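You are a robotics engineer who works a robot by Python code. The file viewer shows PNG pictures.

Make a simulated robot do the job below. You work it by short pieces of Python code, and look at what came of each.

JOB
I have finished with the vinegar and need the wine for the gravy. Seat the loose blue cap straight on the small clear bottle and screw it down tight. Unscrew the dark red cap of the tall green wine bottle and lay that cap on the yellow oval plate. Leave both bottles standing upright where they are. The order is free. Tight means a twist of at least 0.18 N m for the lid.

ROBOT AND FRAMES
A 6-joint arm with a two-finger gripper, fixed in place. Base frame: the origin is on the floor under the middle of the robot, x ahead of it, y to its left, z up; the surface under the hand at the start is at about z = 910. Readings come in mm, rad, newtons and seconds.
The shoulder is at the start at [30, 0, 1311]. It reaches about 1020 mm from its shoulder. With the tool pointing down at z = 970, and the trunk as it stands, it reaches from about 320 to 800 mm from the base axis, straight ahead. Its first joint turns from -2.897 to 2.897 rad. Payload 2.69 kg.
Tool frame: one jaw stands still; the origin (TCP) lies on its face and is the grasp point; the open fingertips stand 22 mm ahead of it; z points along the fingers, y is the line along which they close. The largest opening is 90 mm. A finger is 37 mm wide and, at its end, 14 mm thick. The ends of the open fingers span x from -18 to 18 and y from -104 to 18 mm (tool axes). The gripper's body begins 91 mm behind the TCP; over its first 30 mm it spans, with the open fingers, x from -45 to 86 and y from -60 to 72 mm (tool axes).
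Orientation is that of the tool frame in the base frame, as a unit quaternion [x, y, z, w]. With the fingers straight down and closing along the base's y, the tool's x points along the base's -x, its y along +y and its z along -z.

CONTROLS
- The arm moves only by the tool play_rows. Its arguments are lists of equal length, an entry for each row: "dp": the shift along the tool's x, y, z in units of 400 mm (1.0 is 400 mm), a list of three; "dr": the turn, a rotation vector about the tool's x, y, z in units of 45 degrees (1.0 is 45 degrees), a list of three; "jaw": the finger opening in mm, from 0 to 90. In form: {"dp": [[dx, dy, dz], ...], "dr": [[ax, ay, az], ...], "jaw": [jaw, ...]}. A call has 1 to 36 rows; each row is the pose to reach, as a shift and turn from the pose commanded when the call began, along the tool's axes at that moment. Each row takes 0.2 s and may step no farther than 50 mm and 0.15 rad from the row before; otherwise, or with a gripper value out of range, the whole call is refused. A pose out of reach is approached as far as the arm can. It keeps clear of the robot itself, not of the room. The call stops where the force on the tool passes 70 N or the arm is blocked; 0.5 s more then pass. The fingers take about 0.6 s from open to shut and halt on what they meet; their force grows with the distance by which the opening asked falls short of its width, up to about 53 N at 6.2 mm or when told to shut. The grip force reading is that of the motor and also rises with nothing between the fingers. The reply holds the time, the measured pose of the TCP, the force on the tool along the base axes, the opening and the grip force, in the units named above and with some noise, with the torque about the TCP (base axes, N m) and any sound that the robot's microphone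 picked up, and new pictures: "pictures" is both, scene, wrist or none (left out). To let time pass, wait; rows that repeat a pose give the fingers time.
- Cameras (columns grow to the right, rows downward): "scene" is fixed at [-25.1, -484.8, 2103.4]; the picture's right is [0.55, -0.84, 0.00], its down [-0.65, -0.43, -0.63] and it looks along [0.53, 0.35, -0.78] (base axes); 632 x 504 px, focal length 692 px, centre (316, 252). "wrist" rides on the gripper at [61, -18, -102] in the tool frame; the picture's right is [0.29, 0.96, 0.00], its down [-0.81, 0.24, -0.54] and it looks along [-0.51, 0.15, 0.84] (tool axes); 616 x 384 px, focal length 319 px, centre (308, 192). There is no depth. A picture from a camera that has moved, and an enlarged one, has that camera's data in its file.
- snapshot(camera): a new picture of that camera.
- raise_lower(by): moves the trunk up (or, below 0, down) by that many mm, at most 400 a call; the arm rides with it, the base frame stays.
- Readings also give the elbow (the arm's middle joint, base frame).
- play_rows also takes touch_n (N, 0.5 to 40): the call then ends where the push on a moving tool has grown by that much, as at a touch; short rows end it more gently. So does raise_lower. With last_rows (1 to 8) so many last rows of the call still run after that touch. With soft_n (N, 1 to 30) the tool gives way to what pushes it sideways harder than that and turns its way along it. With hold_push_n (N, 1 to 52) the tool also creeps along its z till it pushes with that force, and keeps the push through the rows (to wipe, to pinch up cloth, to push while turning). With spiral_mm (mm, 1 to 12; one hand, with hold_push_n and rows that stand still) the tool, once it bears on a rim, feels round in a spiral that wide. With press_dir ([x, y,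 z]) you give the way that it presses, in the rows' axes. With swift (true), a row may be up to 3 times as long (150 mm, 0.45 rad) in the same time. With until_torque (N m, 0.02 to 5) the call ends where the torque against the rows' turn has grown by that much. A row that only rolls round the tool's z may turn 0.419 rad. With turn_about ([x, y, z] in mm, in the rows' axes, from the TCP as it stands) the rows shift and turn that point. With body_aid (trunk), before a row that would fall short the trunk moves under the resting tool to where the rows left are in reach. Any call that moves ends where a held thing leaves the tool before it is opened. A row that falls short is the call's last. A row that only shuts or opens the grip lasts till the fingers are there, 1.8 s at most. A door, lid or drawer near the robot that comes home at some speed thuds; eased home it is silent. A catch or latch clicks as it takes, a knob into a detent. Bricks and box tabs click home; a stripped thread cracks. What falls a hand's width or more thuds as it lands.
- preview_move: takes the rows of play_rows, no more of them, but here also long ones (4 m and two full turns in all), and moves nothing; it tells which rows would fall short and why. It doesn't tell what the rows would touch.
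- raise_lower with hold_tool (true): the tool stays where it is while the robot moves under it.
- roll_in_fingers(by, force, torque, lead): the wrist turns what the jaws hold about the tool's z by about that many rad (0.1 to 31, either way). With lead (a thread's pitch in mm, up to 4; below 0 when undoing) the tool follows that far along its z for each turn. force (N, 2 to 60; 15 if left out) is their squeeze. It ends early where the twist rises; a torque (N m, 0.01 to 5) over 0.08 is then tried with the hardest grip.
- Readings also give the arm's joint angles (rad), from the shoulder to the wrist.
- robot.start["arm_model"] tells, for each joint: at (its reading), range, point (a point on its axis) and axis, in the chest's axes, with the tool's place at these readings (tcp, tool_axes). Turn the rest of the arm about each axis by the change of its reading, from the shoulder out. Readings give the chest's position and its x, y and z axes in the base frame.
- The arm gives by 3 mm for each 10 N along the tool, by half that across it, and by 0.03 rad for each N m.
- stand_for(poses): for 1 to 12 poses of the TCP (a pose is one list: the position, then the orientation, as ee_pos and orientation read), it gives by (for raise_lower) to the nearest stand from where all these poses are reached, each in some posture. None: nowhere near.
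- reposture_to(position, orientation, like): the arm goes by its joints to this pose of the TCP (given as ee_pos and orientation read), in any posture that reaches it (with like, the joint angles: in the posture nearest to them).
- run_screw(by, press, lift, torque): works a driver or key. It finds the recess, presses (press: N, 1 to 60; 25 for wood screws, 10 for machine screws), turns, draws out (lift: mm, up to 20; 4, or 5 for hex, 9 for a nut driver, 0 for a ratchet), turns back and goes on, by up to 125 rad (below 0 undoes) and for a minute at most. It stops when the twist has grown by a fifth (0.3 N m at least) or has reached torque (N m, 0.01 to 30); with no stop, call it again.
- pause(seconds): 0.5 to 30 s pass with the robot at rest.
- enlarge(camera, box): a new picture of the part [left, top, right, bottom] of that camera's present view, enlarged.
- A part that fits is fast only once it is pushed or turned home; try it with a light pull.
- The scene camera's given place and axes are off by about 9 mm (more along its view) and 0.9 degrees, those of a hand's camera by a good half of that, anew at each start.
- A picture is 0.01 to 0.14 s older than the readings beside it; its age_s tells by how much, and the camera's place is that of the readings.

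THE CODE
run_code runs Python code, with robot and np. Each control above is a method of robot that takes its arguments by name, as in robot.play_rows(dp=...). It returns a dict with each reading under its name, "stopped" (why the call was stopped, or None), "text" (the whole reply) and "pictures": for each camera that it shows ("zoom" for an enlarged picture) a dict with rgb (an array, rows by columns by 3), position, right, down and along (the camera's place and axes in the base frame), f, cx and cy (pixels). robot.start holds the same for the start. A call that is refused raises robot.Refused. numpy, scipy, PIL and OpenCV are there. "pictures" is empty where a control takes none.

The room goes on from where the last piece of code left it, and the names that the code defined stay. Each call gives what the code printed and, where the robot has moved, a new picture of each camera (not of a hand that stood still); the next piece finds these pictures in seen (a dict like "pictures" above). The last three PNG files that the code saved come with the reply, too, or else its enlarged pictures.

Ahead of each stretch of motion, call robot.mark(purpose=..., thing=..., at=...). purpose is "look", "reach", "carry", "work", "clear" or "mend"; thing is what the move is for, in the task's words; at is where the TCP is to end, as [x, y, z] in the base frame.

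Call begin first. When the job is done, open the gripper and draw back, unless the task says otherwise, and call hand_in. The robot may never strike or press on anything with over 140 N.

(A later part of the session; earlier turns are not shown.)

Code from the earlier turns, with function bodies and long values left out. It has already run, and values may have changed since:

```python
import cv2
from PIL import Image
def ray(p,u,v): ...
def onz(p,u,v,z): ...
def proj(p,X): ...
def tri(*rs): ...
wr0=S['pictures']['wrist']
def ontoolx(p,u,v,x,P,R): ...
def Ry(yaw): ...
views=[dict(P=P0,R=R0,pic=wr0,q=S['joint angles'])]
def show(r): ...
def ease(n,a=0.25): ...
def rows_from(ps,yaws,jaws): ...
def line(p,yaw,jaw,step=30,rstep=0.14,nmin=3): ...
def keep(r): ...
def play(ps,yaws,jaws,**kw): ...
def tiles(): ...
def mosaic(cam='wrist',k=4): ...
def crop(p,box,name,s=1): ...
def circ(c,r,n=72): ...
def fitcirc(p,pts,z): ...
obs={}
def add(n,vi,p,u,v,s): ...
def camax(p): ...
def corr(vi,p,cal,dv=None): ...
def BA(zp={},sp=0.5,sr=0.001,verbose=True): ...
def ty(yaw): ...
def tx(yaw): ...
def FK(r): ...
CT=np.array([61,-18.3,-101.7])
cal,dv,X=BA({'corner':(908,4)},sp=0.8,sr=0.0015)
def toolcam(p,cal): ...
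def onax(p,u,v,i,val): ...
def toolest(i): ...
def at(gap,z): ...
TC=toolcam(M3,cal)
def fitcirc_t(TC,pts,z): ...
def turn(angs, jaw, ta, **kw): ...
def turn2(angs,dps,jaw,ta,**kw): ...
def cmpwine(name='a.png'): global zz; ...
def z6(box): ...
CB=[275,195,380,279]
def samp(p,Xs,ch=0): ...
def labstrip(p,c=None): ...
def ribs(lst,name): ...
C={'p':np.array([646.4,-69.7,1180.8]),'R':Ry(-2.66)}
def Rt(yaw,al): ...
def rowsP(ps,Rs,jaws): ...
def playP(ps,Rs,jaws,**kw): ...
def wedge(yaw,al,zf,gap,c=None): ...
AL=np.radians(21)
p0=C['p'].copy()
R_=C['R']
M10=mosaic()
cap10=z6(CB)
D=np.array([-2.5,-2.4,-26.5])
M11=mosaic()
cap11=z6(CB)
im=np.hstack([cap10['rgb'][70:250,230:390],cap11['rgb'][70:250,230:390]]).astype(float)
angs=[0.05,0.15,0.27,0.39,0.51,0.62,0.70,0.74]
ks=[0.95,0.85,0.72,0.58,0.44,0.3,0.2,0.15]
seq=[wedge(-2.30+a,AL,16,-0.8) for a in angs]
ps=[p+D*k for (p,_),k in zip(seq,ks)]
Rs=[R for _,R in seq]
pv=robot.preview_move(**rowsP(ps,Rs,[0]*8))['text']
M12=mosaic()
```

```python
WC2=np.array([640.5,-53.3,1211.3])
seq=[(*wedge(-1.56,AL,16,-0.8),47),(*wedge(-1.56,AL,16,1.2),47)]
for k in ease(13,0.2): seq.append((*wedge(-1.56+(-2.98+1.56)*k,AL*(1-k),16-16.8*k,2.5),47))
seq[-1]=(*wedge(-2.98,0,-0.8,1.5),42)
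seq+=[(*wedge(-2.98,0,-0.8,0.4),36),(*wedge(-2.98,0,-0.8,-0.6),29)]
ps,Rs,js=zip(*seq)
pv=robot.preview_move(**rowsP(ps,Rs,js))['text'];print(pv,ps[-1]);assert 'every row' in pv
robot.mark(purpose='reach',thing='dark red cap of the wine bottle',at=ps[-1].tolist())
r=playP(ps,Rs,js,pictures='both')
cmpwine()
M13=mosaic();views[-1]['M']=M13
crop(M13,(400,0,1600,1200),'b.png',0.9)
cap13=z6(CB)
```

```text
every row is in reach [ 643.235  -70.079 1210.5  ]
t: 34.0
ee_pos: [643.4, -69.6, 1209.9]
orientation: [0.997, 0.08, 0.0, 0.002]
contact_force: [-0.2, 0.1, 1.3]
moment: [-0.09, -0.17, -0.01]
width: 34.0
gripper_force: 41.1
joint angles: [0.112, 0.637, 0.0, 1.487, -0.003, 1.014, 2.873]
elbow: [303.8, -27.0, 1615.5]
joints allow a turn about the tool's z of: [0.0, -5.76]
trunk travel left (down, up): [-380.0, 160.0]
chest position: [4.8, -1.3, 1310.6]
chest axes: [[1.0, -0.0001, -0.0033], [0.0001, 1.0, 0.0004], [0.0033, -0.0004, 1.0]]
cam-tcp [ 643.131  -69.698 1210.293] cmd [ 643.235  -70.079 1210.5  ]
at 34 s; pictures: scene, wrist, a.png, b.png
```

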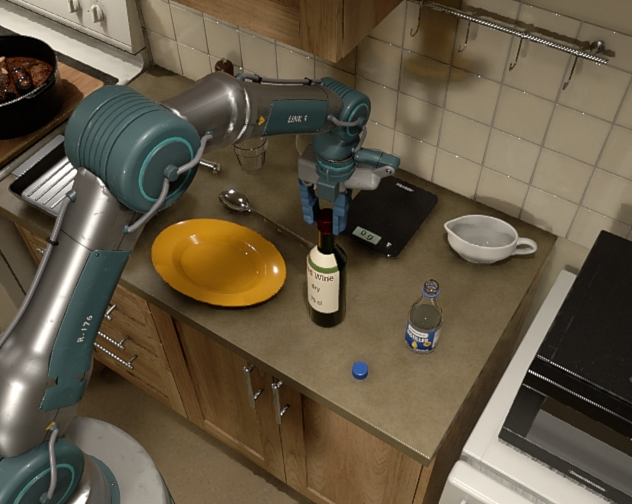

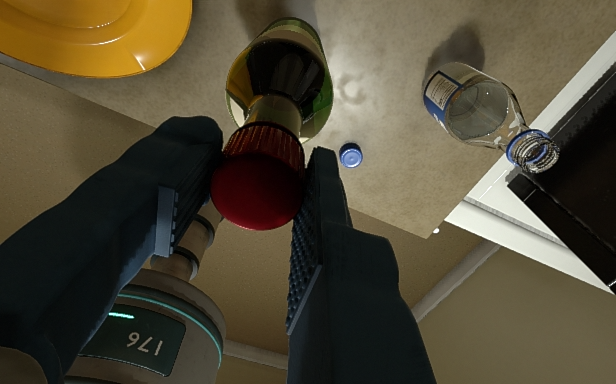

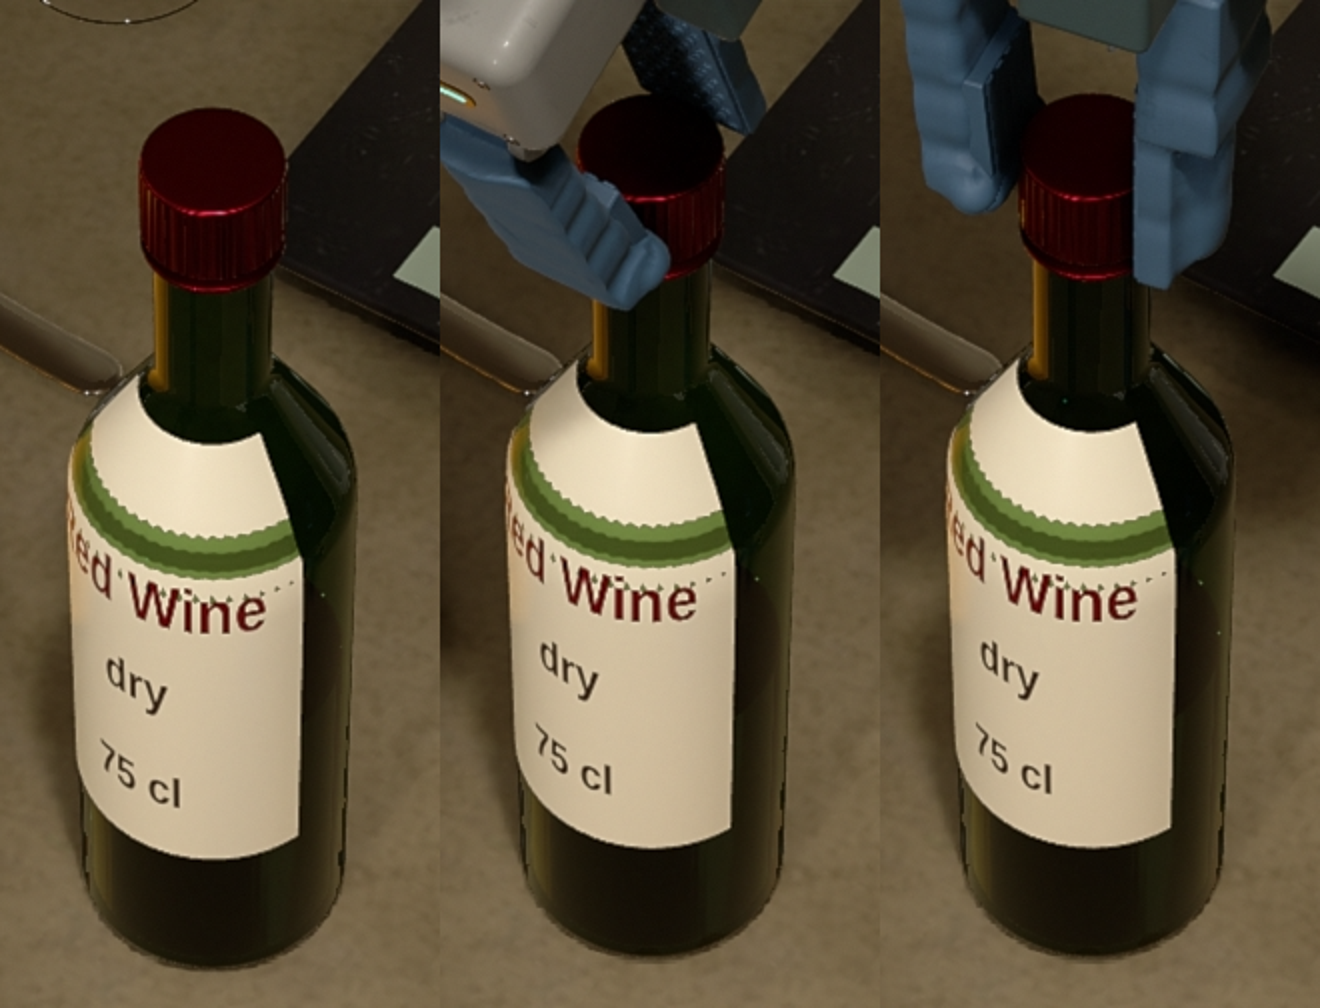

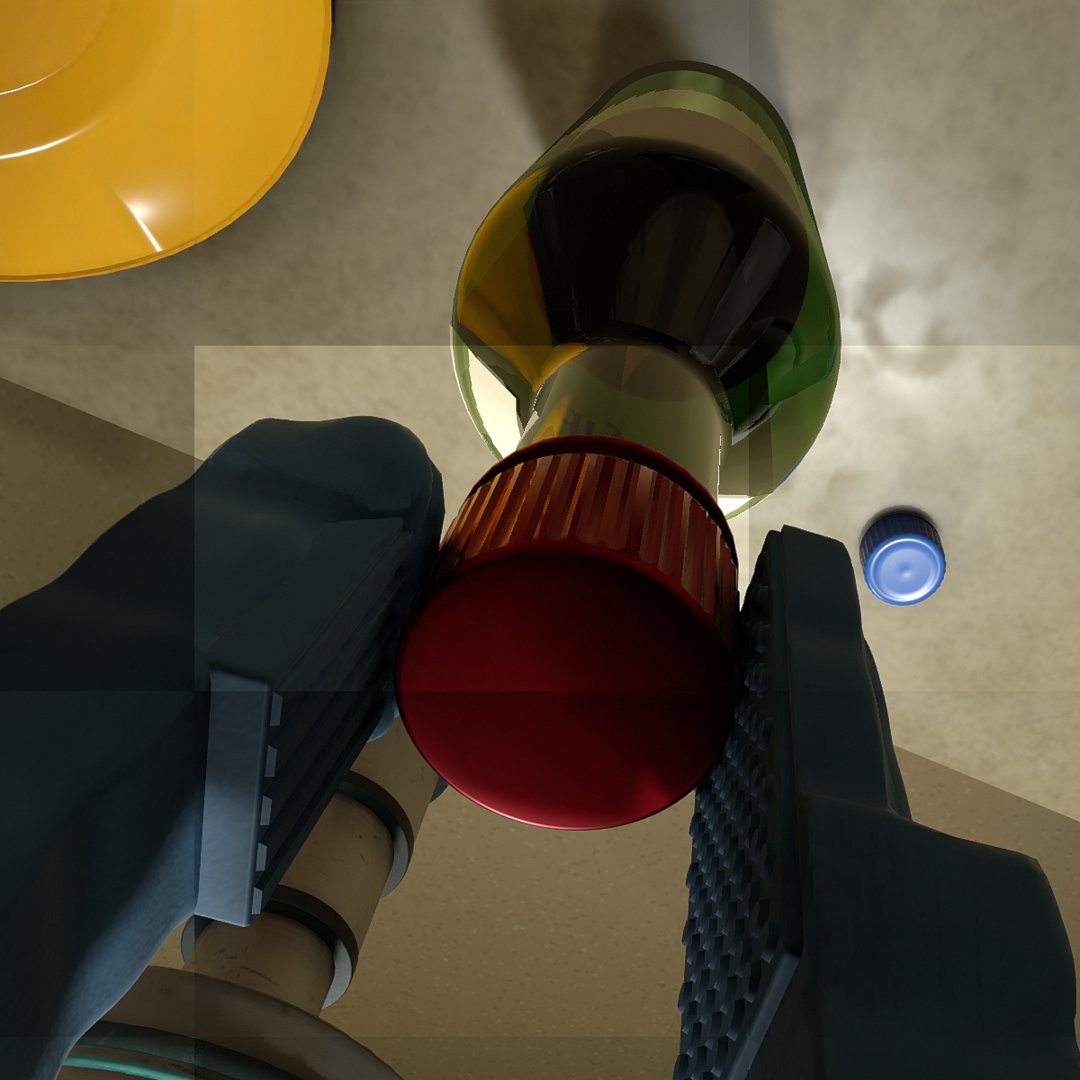

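```python
e13=[(400+u/0.9,v/0.9) for u,v in [(394,685),(404,632),(440,586),(490,560),(545,552),(610,562),(670,594),(411,740),(455,788),(520,821),(580,830),(640,819),(690,791)]]
for z in (-2,-1,0): print(z,fitcirc_t(TC,e13,z))
cw=fitcirc_t(TC,e13,-1)[0];TA=[float(cw[0])*0.7,-17.0,0];print(TA)
angs=(5.68*ease(22,0.14)).tolist();print(np.diff(angs).max())
ctr=C['p']+C['R'].apply(TA);yE=-2.98+5.68
pE=ctr-Ry(yE).apply(TA)
robot.mark(purpose='work',thing='dark red cap of the wine bottle',at=(pE+[0,0,2.5]).tolist())
r=turn(angs,29,TA,pictures='both')
if r['stopped'] is None: C.update(p=pE,R=Ry(yE))
print('cam-tcp',views[-1]['pic']['position']-views[-1]['R']@CT,'cmd',C['p'])
cmpwine()
M14=mosaic();views[-1]['M']=M14
crop(M14,(400,0,1600,1200),'b.png',0.9)
cap14=z6(CB)
im=np.hstack([cap13['rgb'][60:260,230:390],cap14['rgb'][60:260,230:390]]).astype(float)
Image.fromarray((255*(im/255)**0.6).astype(np.uint8)).resize((1280,800),Image.BICUBIC).save('c.png')
```

```text
-2 (array([  0.915, -17.134,  17.141]), np.float64(0.11435914423522058))
-1 (array([  0.237, -17.126,  17.313]), np.float64(0.11550503370443))
0 (array([ -0.441, -17.117,  17.485]), np.float64(0.11665092317363887))
[0.1656606305153398, -17.0, 0]
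0.3001784488675363
Traceback (most recent call last):
  File "code26", line 9, in <module>
    r=turn(angs,29,TA,pictures='both')
  File "code14", line 13, in turn
    r=robot.play_rows(dp=[[0,0,0]]*len(angs),dr=[[0,0,float(-a/(np.pi/4))] for a in angs],jaw=[jaw]*len(angs),turn_about=ta,**kw)
Refused: row 3 steps farther than a row can; nothing moved
at 34 s; pictures: scene, wrist
```

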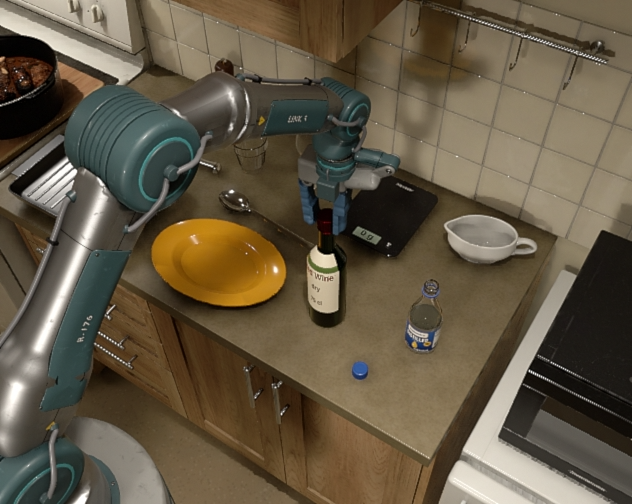

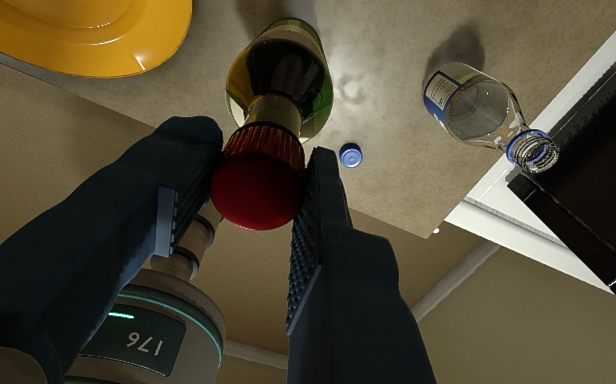

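```python
angs=np.cumsum([0.07]+[0.148]*34+[0.08]).tolist()
yE=-2.98+angs[-1];pE=ctr-Ry(yE).apply(TA)
robot.mark(purpose='work',thing='dark red cap of the wine bottle',at=(pE+[0,0,2.5]).tolist())
r=turn(angs,29,TA,pictures='both')
if r['stopped'] is None: C.update(p=pE,R=Ry(yE))
print('cam-tcp',views[-1]['pic']['position']-views[-1]['R']@CT,'cmd',C['p'],yE)
cmpwine()
M14=mosaic();views[-1]['M']=M14
crop(M14,(400,0,1600,1200),'b.png',0.9)
cap14=z6(CB)
im=np.hstack([cap13['rgb'][60:260,230:390],cap14['rgb'][60:260,230:390]]).astype(float)
Image.fromarray((255*(im/255)**0.6).astype(np.uint8)).resize((1280,800),Image.BICUBIC).save('c.png')
```

```text
t: 41.5
ee_pos: [627.7, -62.6, 1213.5]
orientation: [0.892, -0.452, -0.002, 0.001]
contact_force: [-1.1, 1.1, 5.3]
moment: [-0.01, -0.06, -0.02]
width: 33.7
gripper_force: 41.5
joint angles: [0.105, 0.599, 0.0, 1.55, 0.0, 0.993, -2.307]
elbow: [292.0, -25.7, 1624.1]
joints allow a turn about the tool's z of: [5.236, -0.698]
trunk travel left (down, up): [-380.0, 160.0]
chest position: [3.8, -0.7, 1311.6]
chest axes: [[1.0, 0.0, -0.0028], [0.0, 1.0, 0.0003], [0.0028, -0.0003, 1.0]]
cam-tcp [ 626.715  -62.43  1213.329] cmd [ 626.841  -63.172 1210.5  ] 2.2019999999999986
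at 42 s; pictures: scene, wrist, a.png, b.png, c.png
```

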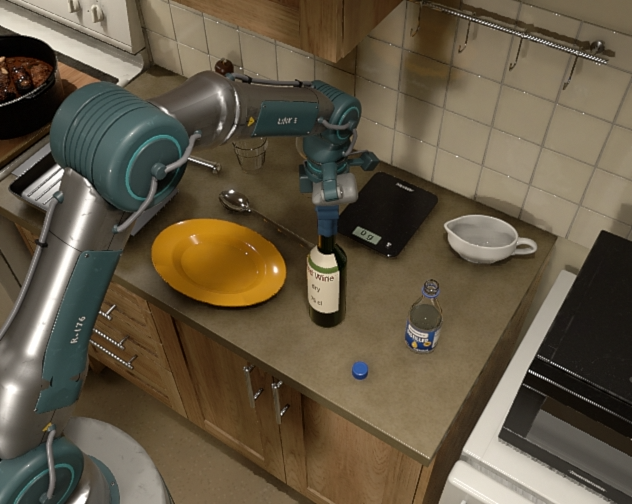

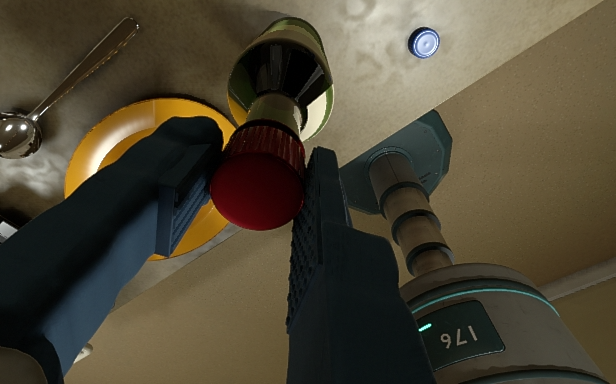

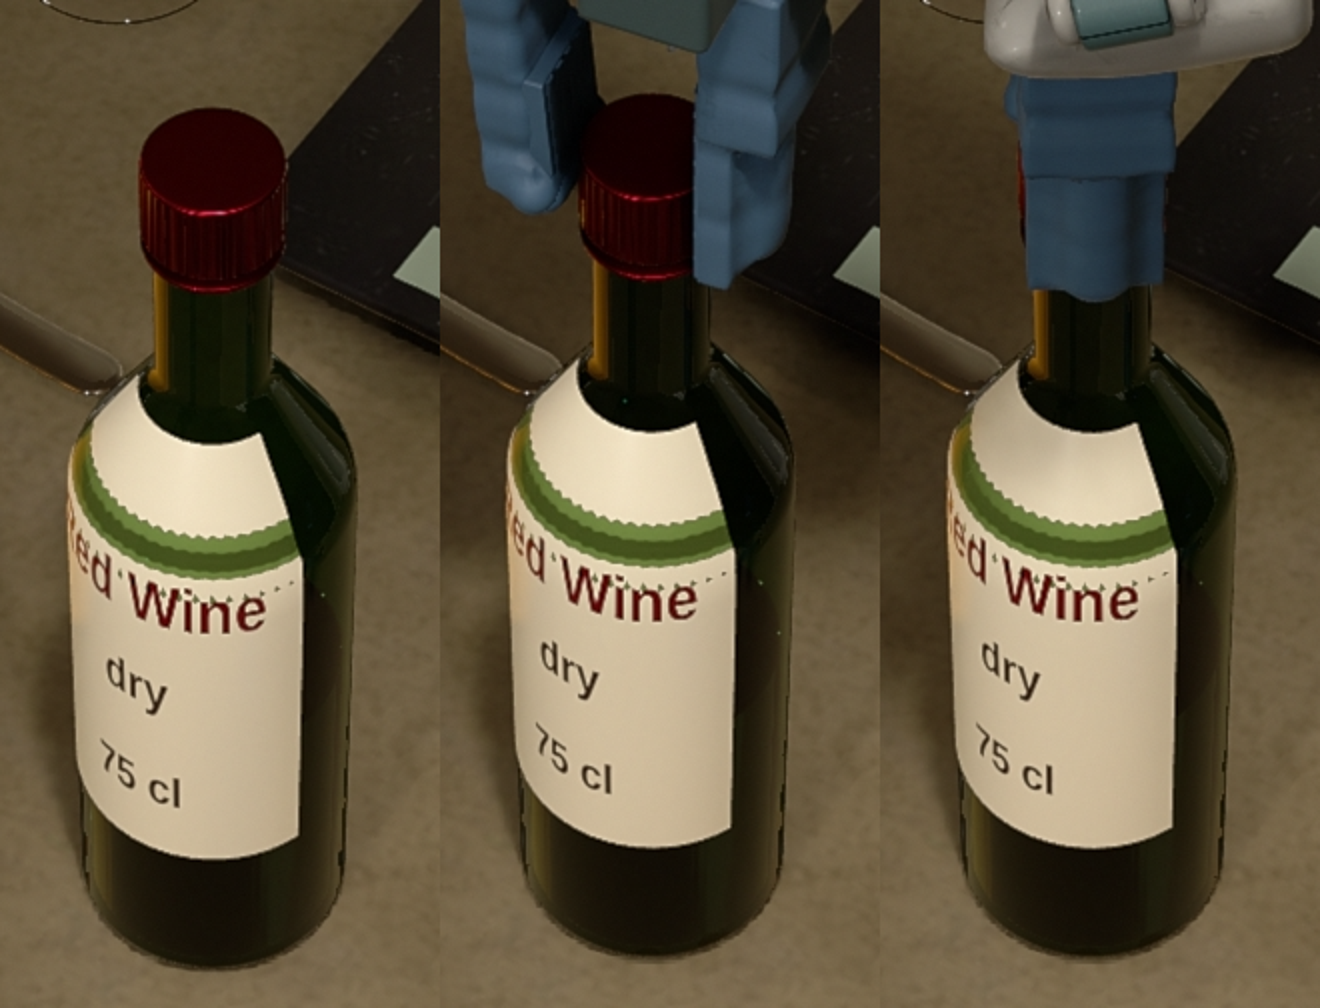

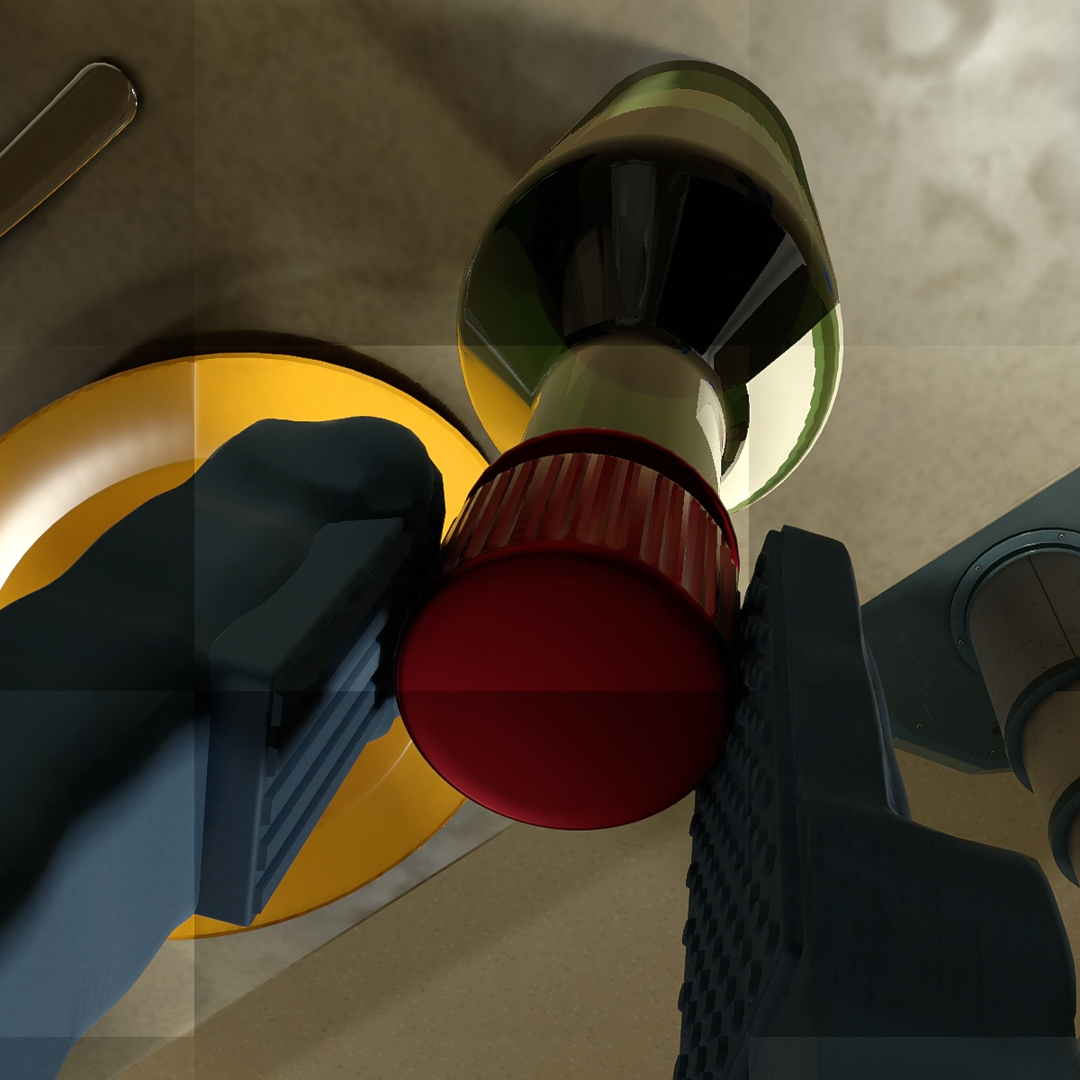

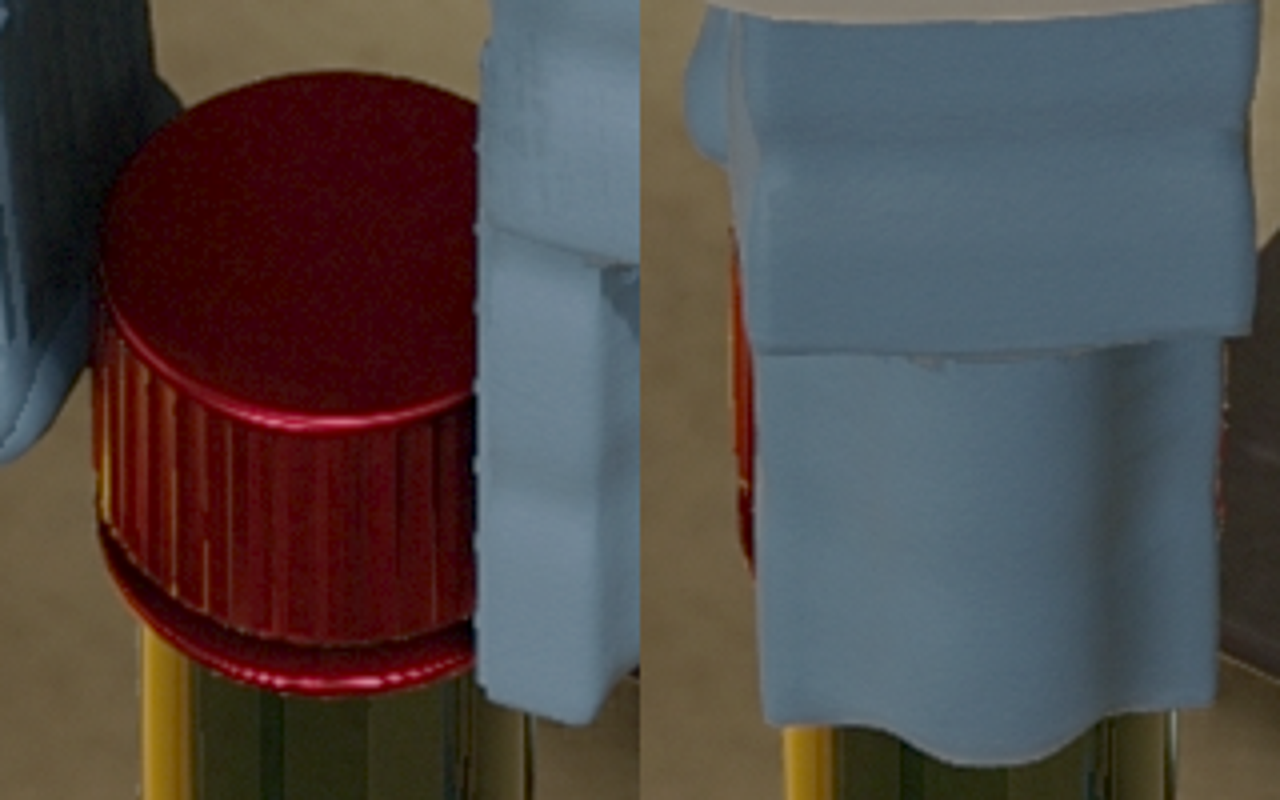

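```python
angs=[0.08,0.22,0.36,0.49,0.56,0.56];zs=[0.5,1.2,2,3,4.3,5.3]
ps=[ctr-Ry(yE+a).apply(TA)+[0,0,z] for a,z in zip(angs,zs)];Rs=[Ry(yE+a) for a in angs]
robot.mark(purpose='work',thing='dark red cap of the wine bottle',at=ps[-1].tolist())
r=playP(ps,Rs,[29]*6,pictures='both');yE+=0.56
cmpwine()
M15=mosaic();views[-1]['M']=M15
Image.fromarray(np.hstack([M14['rgb'][400:950,780:1280],M15['rgb'][400:950,780:1280]])).resize((1400,770)).save('b.png')
```

```text
t: 43.2
ee_pos: [635.3, -68.4, 1216.7]
orientation: [0.982, -0.189, 0.0, 0.0]
contact_force: [-0.4, -0.4, 0.5]
moment: [-0.01, 0.05, 0.0]
width: 33.7
gripper_force: 40.9
joint angles: [0.113, 0.609, 0.0, 1.515, 0.0, 1.014, -2.876]
elbow: [293.7, -29.4, 1622.5]
joints allow a turn about the tool's z of: [5.76, 0.0]
trunk travel left (down, up): [-380.0, 160.0]
chest position: [3.3, -0.9, 1311.0]
chest axes: [[1.0, 0.0, -0.0032], [0.0, 1.0, 0.0003], [0.0032, -0.0003, 1.0]]
cam-tcp [ 634.365  -69.351 1217.5  ] cmd [ 634.21   -69.002 1215.8  ]
at 43 s; pictures: scene, wrist, a.png, b.png
```

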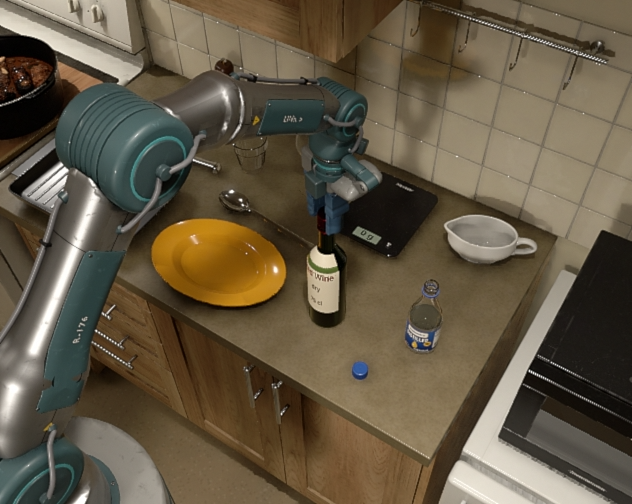

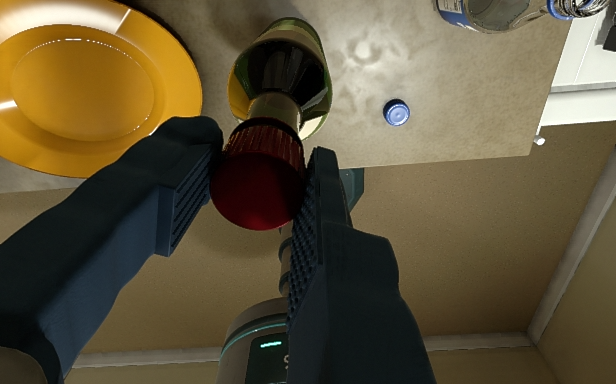

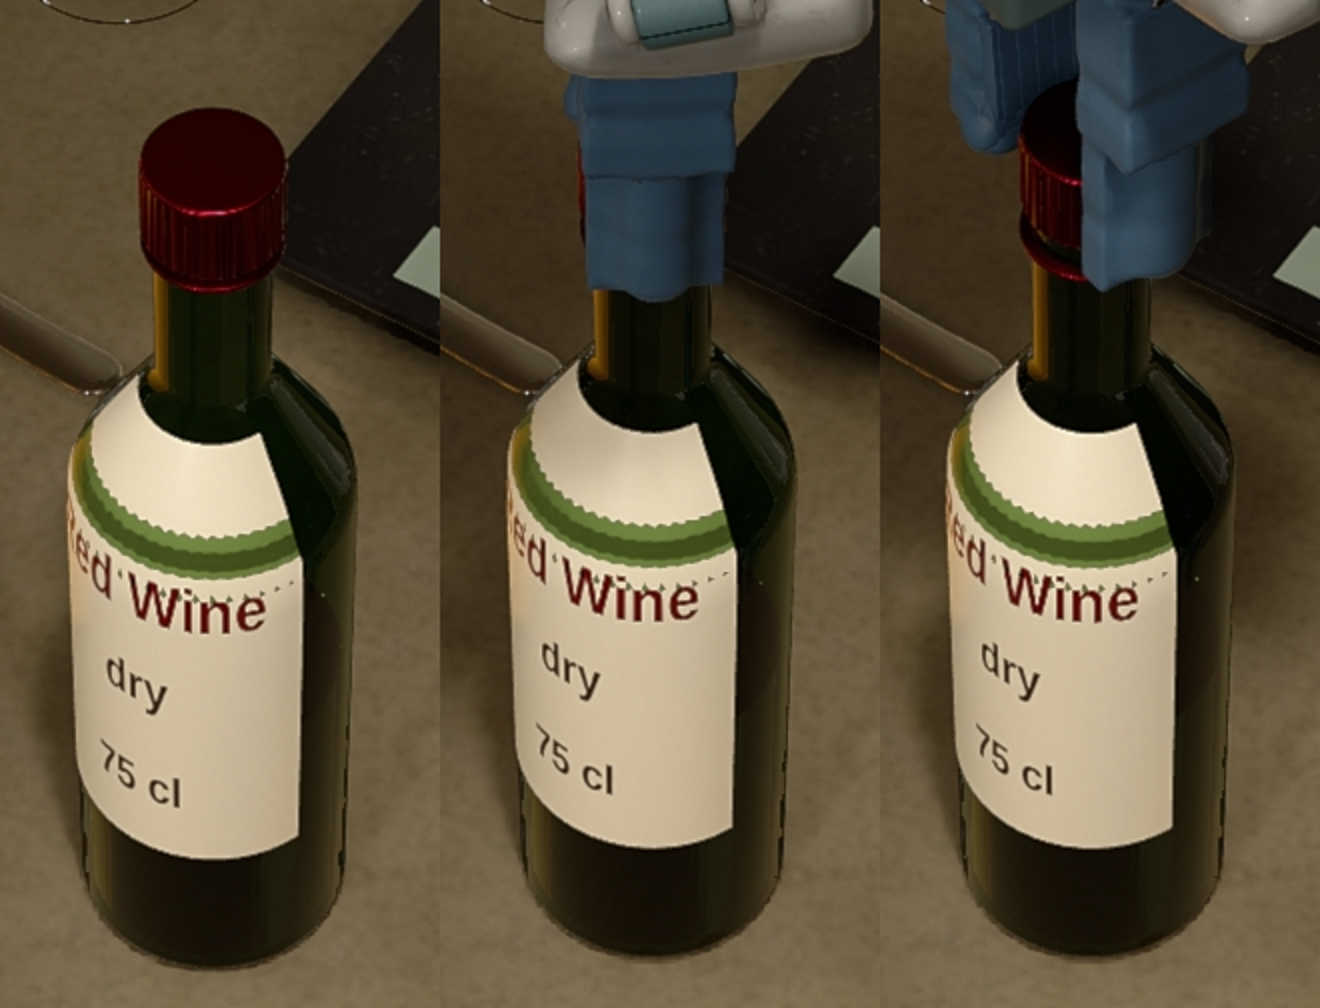

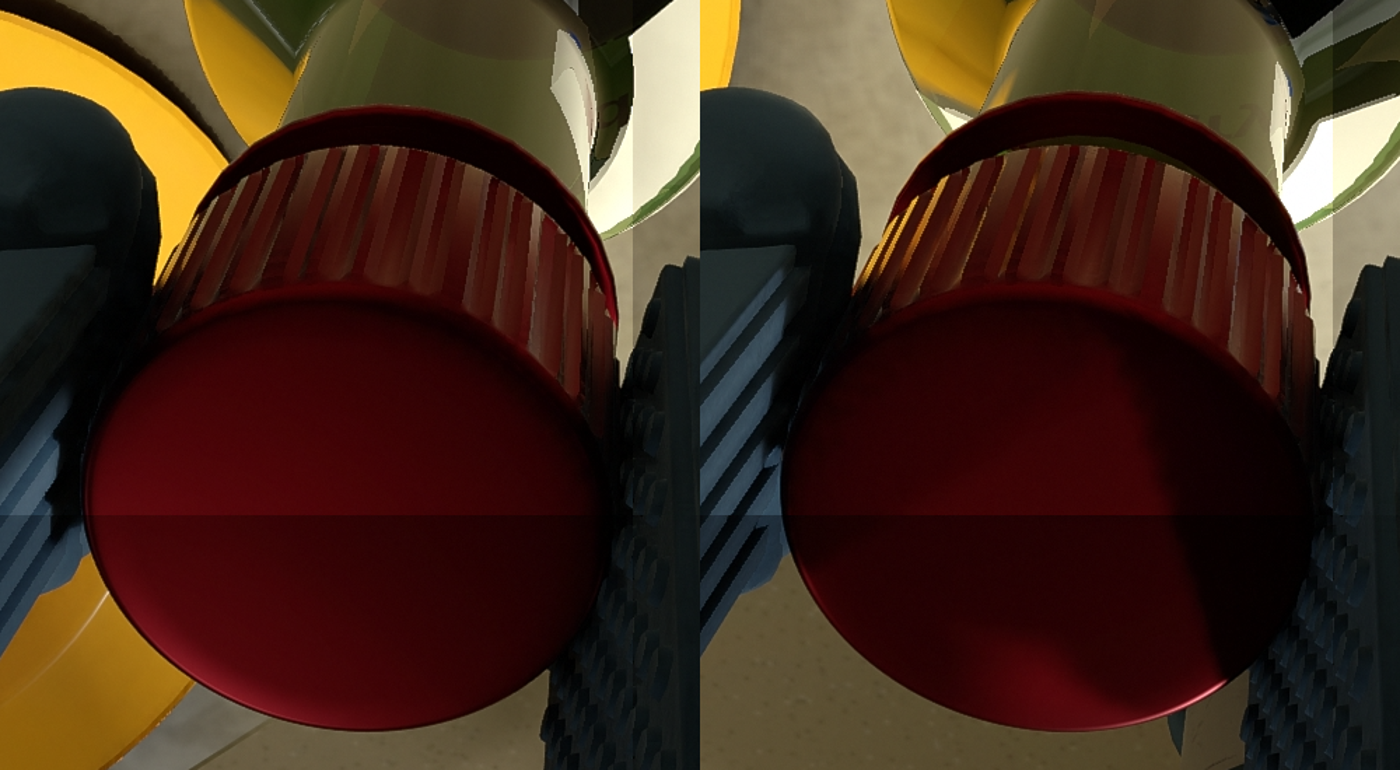

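```python
idx={id(v.get('M')):i for i,v in enumerate(views)}
print(len(views),[ (i,'M' in v) for i,v in enumerate(views)])
def patch(vi,Xp,h=60,s=3):
    M=views[vi]['M'];uv=proj(corr(vi,M,cal),Xp);u,v=int(uv[0]),int(uv[1])
    if not(0<u<2464 and 0<v<1536): return None
    im=np.array(Image.fromarray(M['rgb']).crop((u-h,v-h,u+h,v+h)).resize((2*h*s,2*h*s),Image.BICUBIC))
    cv2.putText(im,f'{vi} {u-h},{v-h}',(4,16),0,0.55,(0,255,0),1)
    cv2.drawMarker(im,(int((uv[0]-u+h)*s),int((uv[1]-v+h)*s)),(255,0,0),0,8,1)
    return im
def sheet(items,name,cols=4,**kw):
    ims=[p for p in (patch(vi,Xp,**kw) for vi,Xp in items) if p is not None]
    while len(ims)%cols: ims.append(ims[0]*0)
    Image.fromarray(np.vstack([np.hstack(ims[i:i+cols]) for i in range(0,len(ims),cols)])).save(name)
sheet([(i,X['blue']) for i in (1,2,3,12,13,14,15)]+[(i,X['handle']) for i in (3,13,15)]+[(12,X['T']),(15,X['corner'])],'a.png',h=70,s=2)
sheet([(i,X['vin']) for i in (2,3,5,8,9,12)],'b.png',cols=3,h=120,s=2)
crop(M15,(0,0,1000,800),'c.png')
```

```text
16 [(0, False), (1, True), (2, True), (3, True), (4, True), (5, True), (6, True), (7, True), (8, True), (9, True), (10, True), (11, True), (12, True), (13, True), (14, True), (15, True)]
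at 43 s; pictures: a.png, b.png, c.png
```

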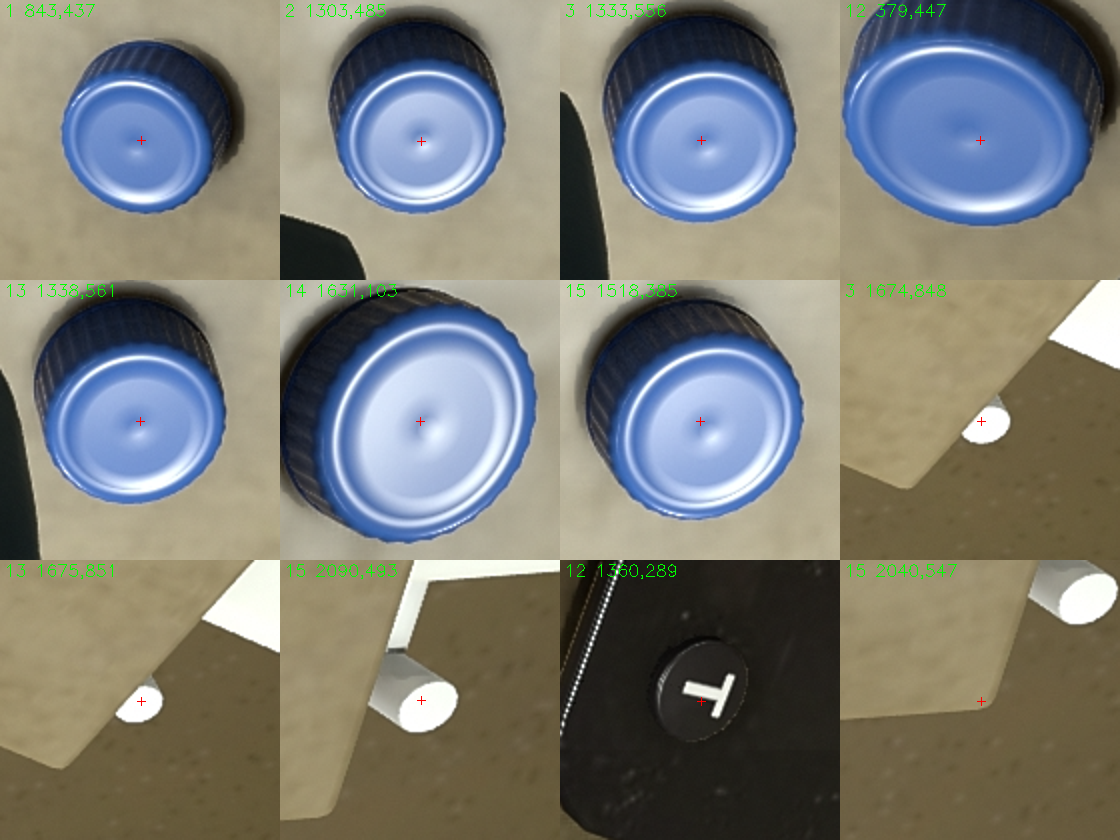

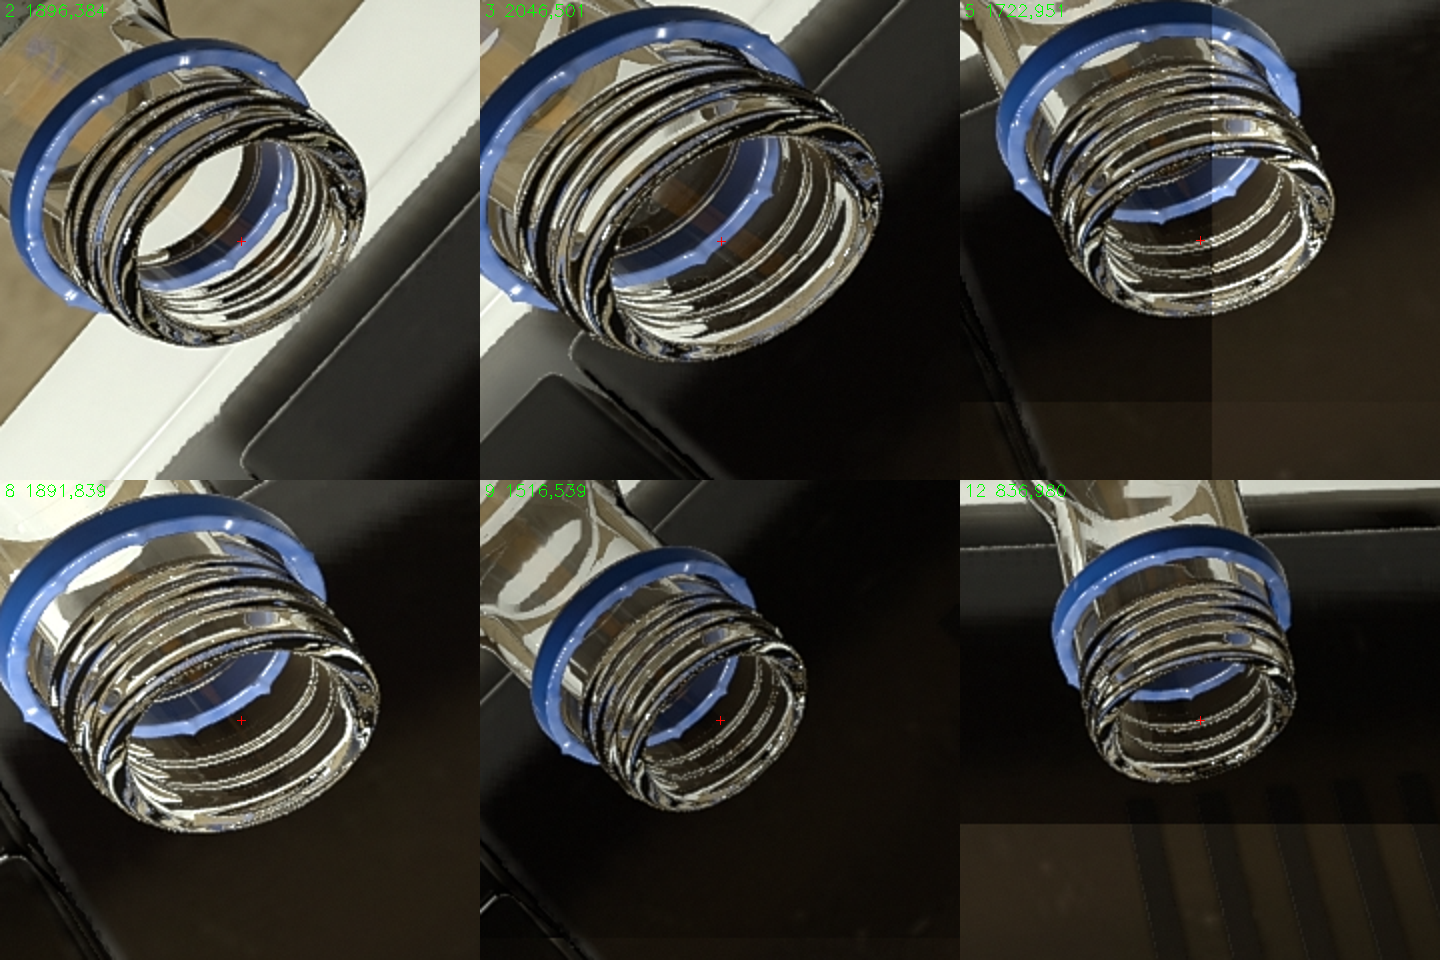

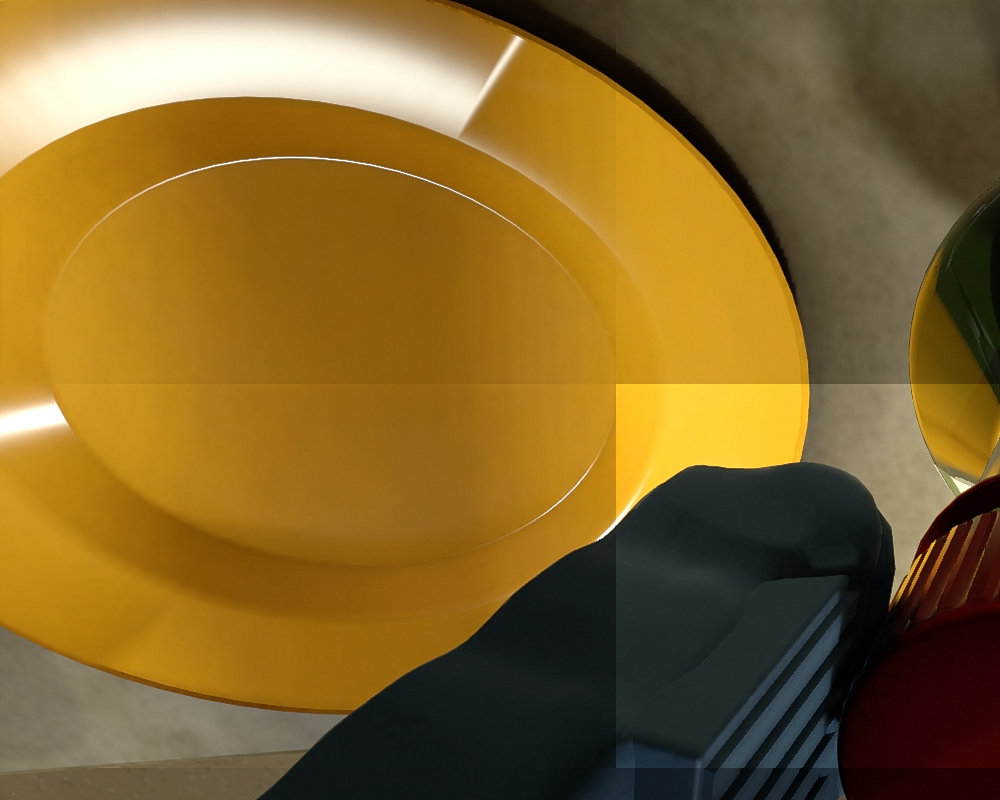

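```python
def addp(n,vi,org,px,cell,s,sig): add(n,vi,views[vi]['M'],org[0]+(px[0]%cell)/s,org[1]+(px[1]%cell)/s,sig)
obs['blue']=[o for o in obs['blue'] if o[0] in('s',2)]
for vi,org,px in [(1,(843,437),(138,144)),(3,(1333,556),(704,143)),(12,(379,447),(968,134)),(13,(1338,561),(135,425)),(14,(1631,103),(426,425)),(15,(1518,385),(705,428))]: addp('blue',vi,org,px,280,2,1.2)
for vi,org,px in [(3,(1674,848),(985,424)),(13,(1675,851),(138,703)),(15,(2090,493),(428,707))]: addp('handle',vi,org,px,280,2,1)
addp('T',12,(1360,289),(705,691),280,2,1.5);addp('corner',15,(2040,547),(990,708),280,2,2)
for vi,org,px in [(3,(2046,501),(731,237)),(5,(1722,951),(1208,229)),(8,(1891,839),(237,730)),(9,(1516,539),(712,724)),(12,(836,980),(1194,715))]: addp('vin',vi,org,px,480,2,2.5)
cal,dv,X=BA({'corner':(908,4)},sp=0.7,sr=0.002)
C15=corr(15,M15,cal,dv[15])
pl15=[(48,340),(75,243),(150,186),(290,157),(430,180),(540,243),(600,320),(615,400),(585,475),(500,540),(380,565),(250,552),(140,500),(70,425)]
pl0=[(329,83),(340,58),(375,42),(410,49),(435,72),(437,90),(420,112),(385,122),(350,114),(333,98)]
for z in (912,916,920,924):
    out=[]
    for Cc,pp in ((C15,pl15),(corr(0,wr0,cal,dv[0]),pl0)):
        P_=np.array([onz(Cc,u,v,z)[:2] for u,v in pp],np.float32);out.append(np.round(np.hstack(cv2.fitEllipse(P_)),1))
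    print(z,out)
TC=toolcam(M15,cal)
eb15=[(780+(u-700)/1.4,400+v/1.4) for u,v in [(905,215),(945,180),(1000,153),(1070,144),(1130,152),(1190,174),(1245,212),(1285,260)]]
for z in (19,21,23,25): print(z,fitcirc_t(TC,eb15,z))
for z in (-2,-1,0): print(z,fitcirc_t(TC,e13,z))
```

```text
cal [ 7.374  0.288  2.379 -3.049 -4.389 -4.452 -8.266  0.872 -3.79   7.132
  8.884 -0.968] 
sd [1.04  0.769 2.302 1.417 2.041 5.916 5.928 7.194 7.032 5.131 3.391 5.776] rms 0.3750645039945942 max 1.8433986669526155
dBR [846.63  -51.85  919.981] [2.879 1.404 5.283]
dBL [846.212  10.015 920.007] [3.07  1.367 5.833]
dTL [869.064  10.394 923.586] [3.569 1.495 6.284]
dTR [868.623 -50.416 925.297] [3.077 1.487 5.224]
T [857.084 -75.568 925.524] [2.815 1.437 4.731]
wine [ 638.226  -55.284 1209.066] [0.54  0.565 2.429]
blue [ 560.162 -180.363  925.745] [1.169 1.275 2.943]
vin [ 688.41  -245.478 1096.105] [1.522 1.71  2.331]
corner [ 478.729 -375.025  907.593] [2.391 2.539 2.856]
handle [ 451.549 -456.586  813.668] [3.3   4.167 5.022]
912 [array([613.2, 213.1, 124.8, 181.9,   7.1]), array([617.3, 212.1, 125.1, 179. ,   8.3])]
916 [array([614.1, 210.2, 123.6, 180.1,   7.1]), array([616.6, 210.9, 124.2, 177.7,   8.3])]
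920 [array([615. , 207.3, 122.4, 178.3,   7.1]), array([616. , 209.7, 123.2, 176.3,   8.3])]
924 [array([615.9, 204.5, 121.1, 176.5,   7.1]), array([615.3, 208.6, 122.3, 175. ,   8.3])]
19 (array([  3.895, -17.141,  16.784]), np.float64(0.04769128678860375))
21 (array([  2.806, -17.127,  17.068]), np.float64(0.04849741962629102))
23 (array([  1.716, -17.112,  17.352]), np.float64(0.04930355246398154))
25 (array([  0.626, -17.097,  17.635]), np.float64(0.05010968530167207))
-2 (array([  2.202, -17.286,  16.737]), np.float64(0.10726281152325862))
-1 (array([  1.522, -17.279,  16.909]), np.float64(0.10836496453919779))
0 (array([  0.842, -17.271,  17.081]), np.float64(0.10946711755513842))
at 43 s; pictures: none, as the robot has not moved
```

```python
from scipy.interpolate import CubicSpline,PchipInterpolator
def path(wps,vmax=36,v0=5,v1=4,acc=9):
    W=np.array(wps,float);t=np.r_[0,np.cumsum(np.linalg.norm(np.diff(W,axis=0),axis=1))]
    f=PchipInterpolator(t,W);tt=np.linspace(0,t[-1],800);Pp=f(tt);s=np.r_[0,np.cumsum(np.linalg.norm(np.diff(Pp,axis=0),axis=1))]
    n=2
    while True:
        i=np.arange(n);v=np.minimum(vmax,np.minimum(v0+acc*i,v1+acc*(n-1-i)))
        if v.sum()>=s[-1]:break
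        n+=1
    ss=np.cumsum(v)/v.sum()*s[-1]
    return [f(x) for x in np.interp(ss,s,tt)],ss/s[-1]
p0=C['p'].copy();YB=2.55
pP=np.array([615,198,0])+17*ty(YB)
ps,ks=path([p0,p0+[0,0,24],p0+[-3,22,36],[622,70,1205],[609,160,1080],pP+[0,0,985],pP+[0,0,954]],vmax=42)
Rs=[Ry(yE+(YB-yE)*np.clip((k-0.08)/0.8,0,1)) for k in ks]
print(np.round(ps[:8],1))
pv=robot.preview_move(**rowsP(ps,Rs,[29]*len(ps)))['text'];print(pv,len(ps));assert 'every row' in pv
robot.mark(purpose='carry',thing='dark red cap, to the yellow oval plate',at=(pP+[0,0,942]).tolist())
r=playP(ps,Rs,[29]*len(ps),pictures='wrist')
assert r['stopped'] is None and abs(r['contact_force'][2])<3 and r['width']>32
ps=[pP+[0,0,954-2*i] for i in range(1,12)]
r=playP(ps,[Ry(YB)]*len(ps),[29]*len(ps),touch_n=2,pictures='both')
M17=mosaic();views[-1]['M']=M17
crop(M17,(400,0,1600,1200),'b.png',0.8)
Image.fromarray(z6([165,210,275,298])['rgb']).save('a.png')
```

```text
[[ 634.2  -69.  1220.7]
 [ 634.2  -69.  1234.3]
 [ 632.4  -56.3 1249.8]
 [ 629.2  -25.8 1249.5]
 [ 626.5   12.1 1237.2]
 [ 623.9   48.5 1218.8]
 [ 620.6   82.  1195.6]
 [ 616.8  110.2 1166.3]]
every row is in reach 16
t: 47.5
ee_pos: [605.9, 184.3, 954.5]
orientation: [0.957, -0.29, -0.002, 0.0]
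contact_force: [-1.0, 0.1, -0.1]
moment: [0.01, 0.01, 0.02]
width: 33.7
gripper_force: 41.4
joint angles: [-0.309, 1.021, 0.0, 1.553, -0.002, 0.565, -2.243]
elbow: [380.2, 112.1, 1488.4]
joints allow a turn about the tool's z of: [5.236, -0.698]
trunk travel left (down, up): [-380.0, 160.0]
chest position: [4.5, 0.6, 1309.8]
chest axes: [[1.0, 0.0, -0.0037], [0.0, 1.0, -0.001], [0.0037, 0.001, 1.0]]
cam-tcp [606.714 183.956 955.056] cmd [605.519 183.889 954.   ]
t: 50.0
ee_pos: [604.6, 185.1, 937.1]
orientation: [0.957, -0.29, -0.002, 0.001]
contact_force: [0.4, -0.4, 0.7]
moment: [0.02, 0.01, 0.0]
width: 33.7
gripper_force: 40.9
joint angles: [-0.311, 1.052, 0.0, 1.543, -0.002, 0.545, -2.243]
elbow: [383.9, 112.0, 1476.9]
joints allow a turn about the tool's z of: [5.236, -0.698]
trunk travel left (down, up): [-380.0, 160.0]
chest position: [4.6, 0.7, 1309.8]
chest axes: [[1.0, 0.0, -0.0038], [0.0, 1.0, -0.0011], [0.0038, 0.0011, 1.0]]
stopped in row 10: the force on the tool changed by as much as was asked; the commanded pose now lies on the row's line, as far along as the tool got
cam-tcp [604.655 182.962 937.755] cmd [605.519 183.889 954.   ]
at 50 s; pictures: scene, wrist, b.png, a.png
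```

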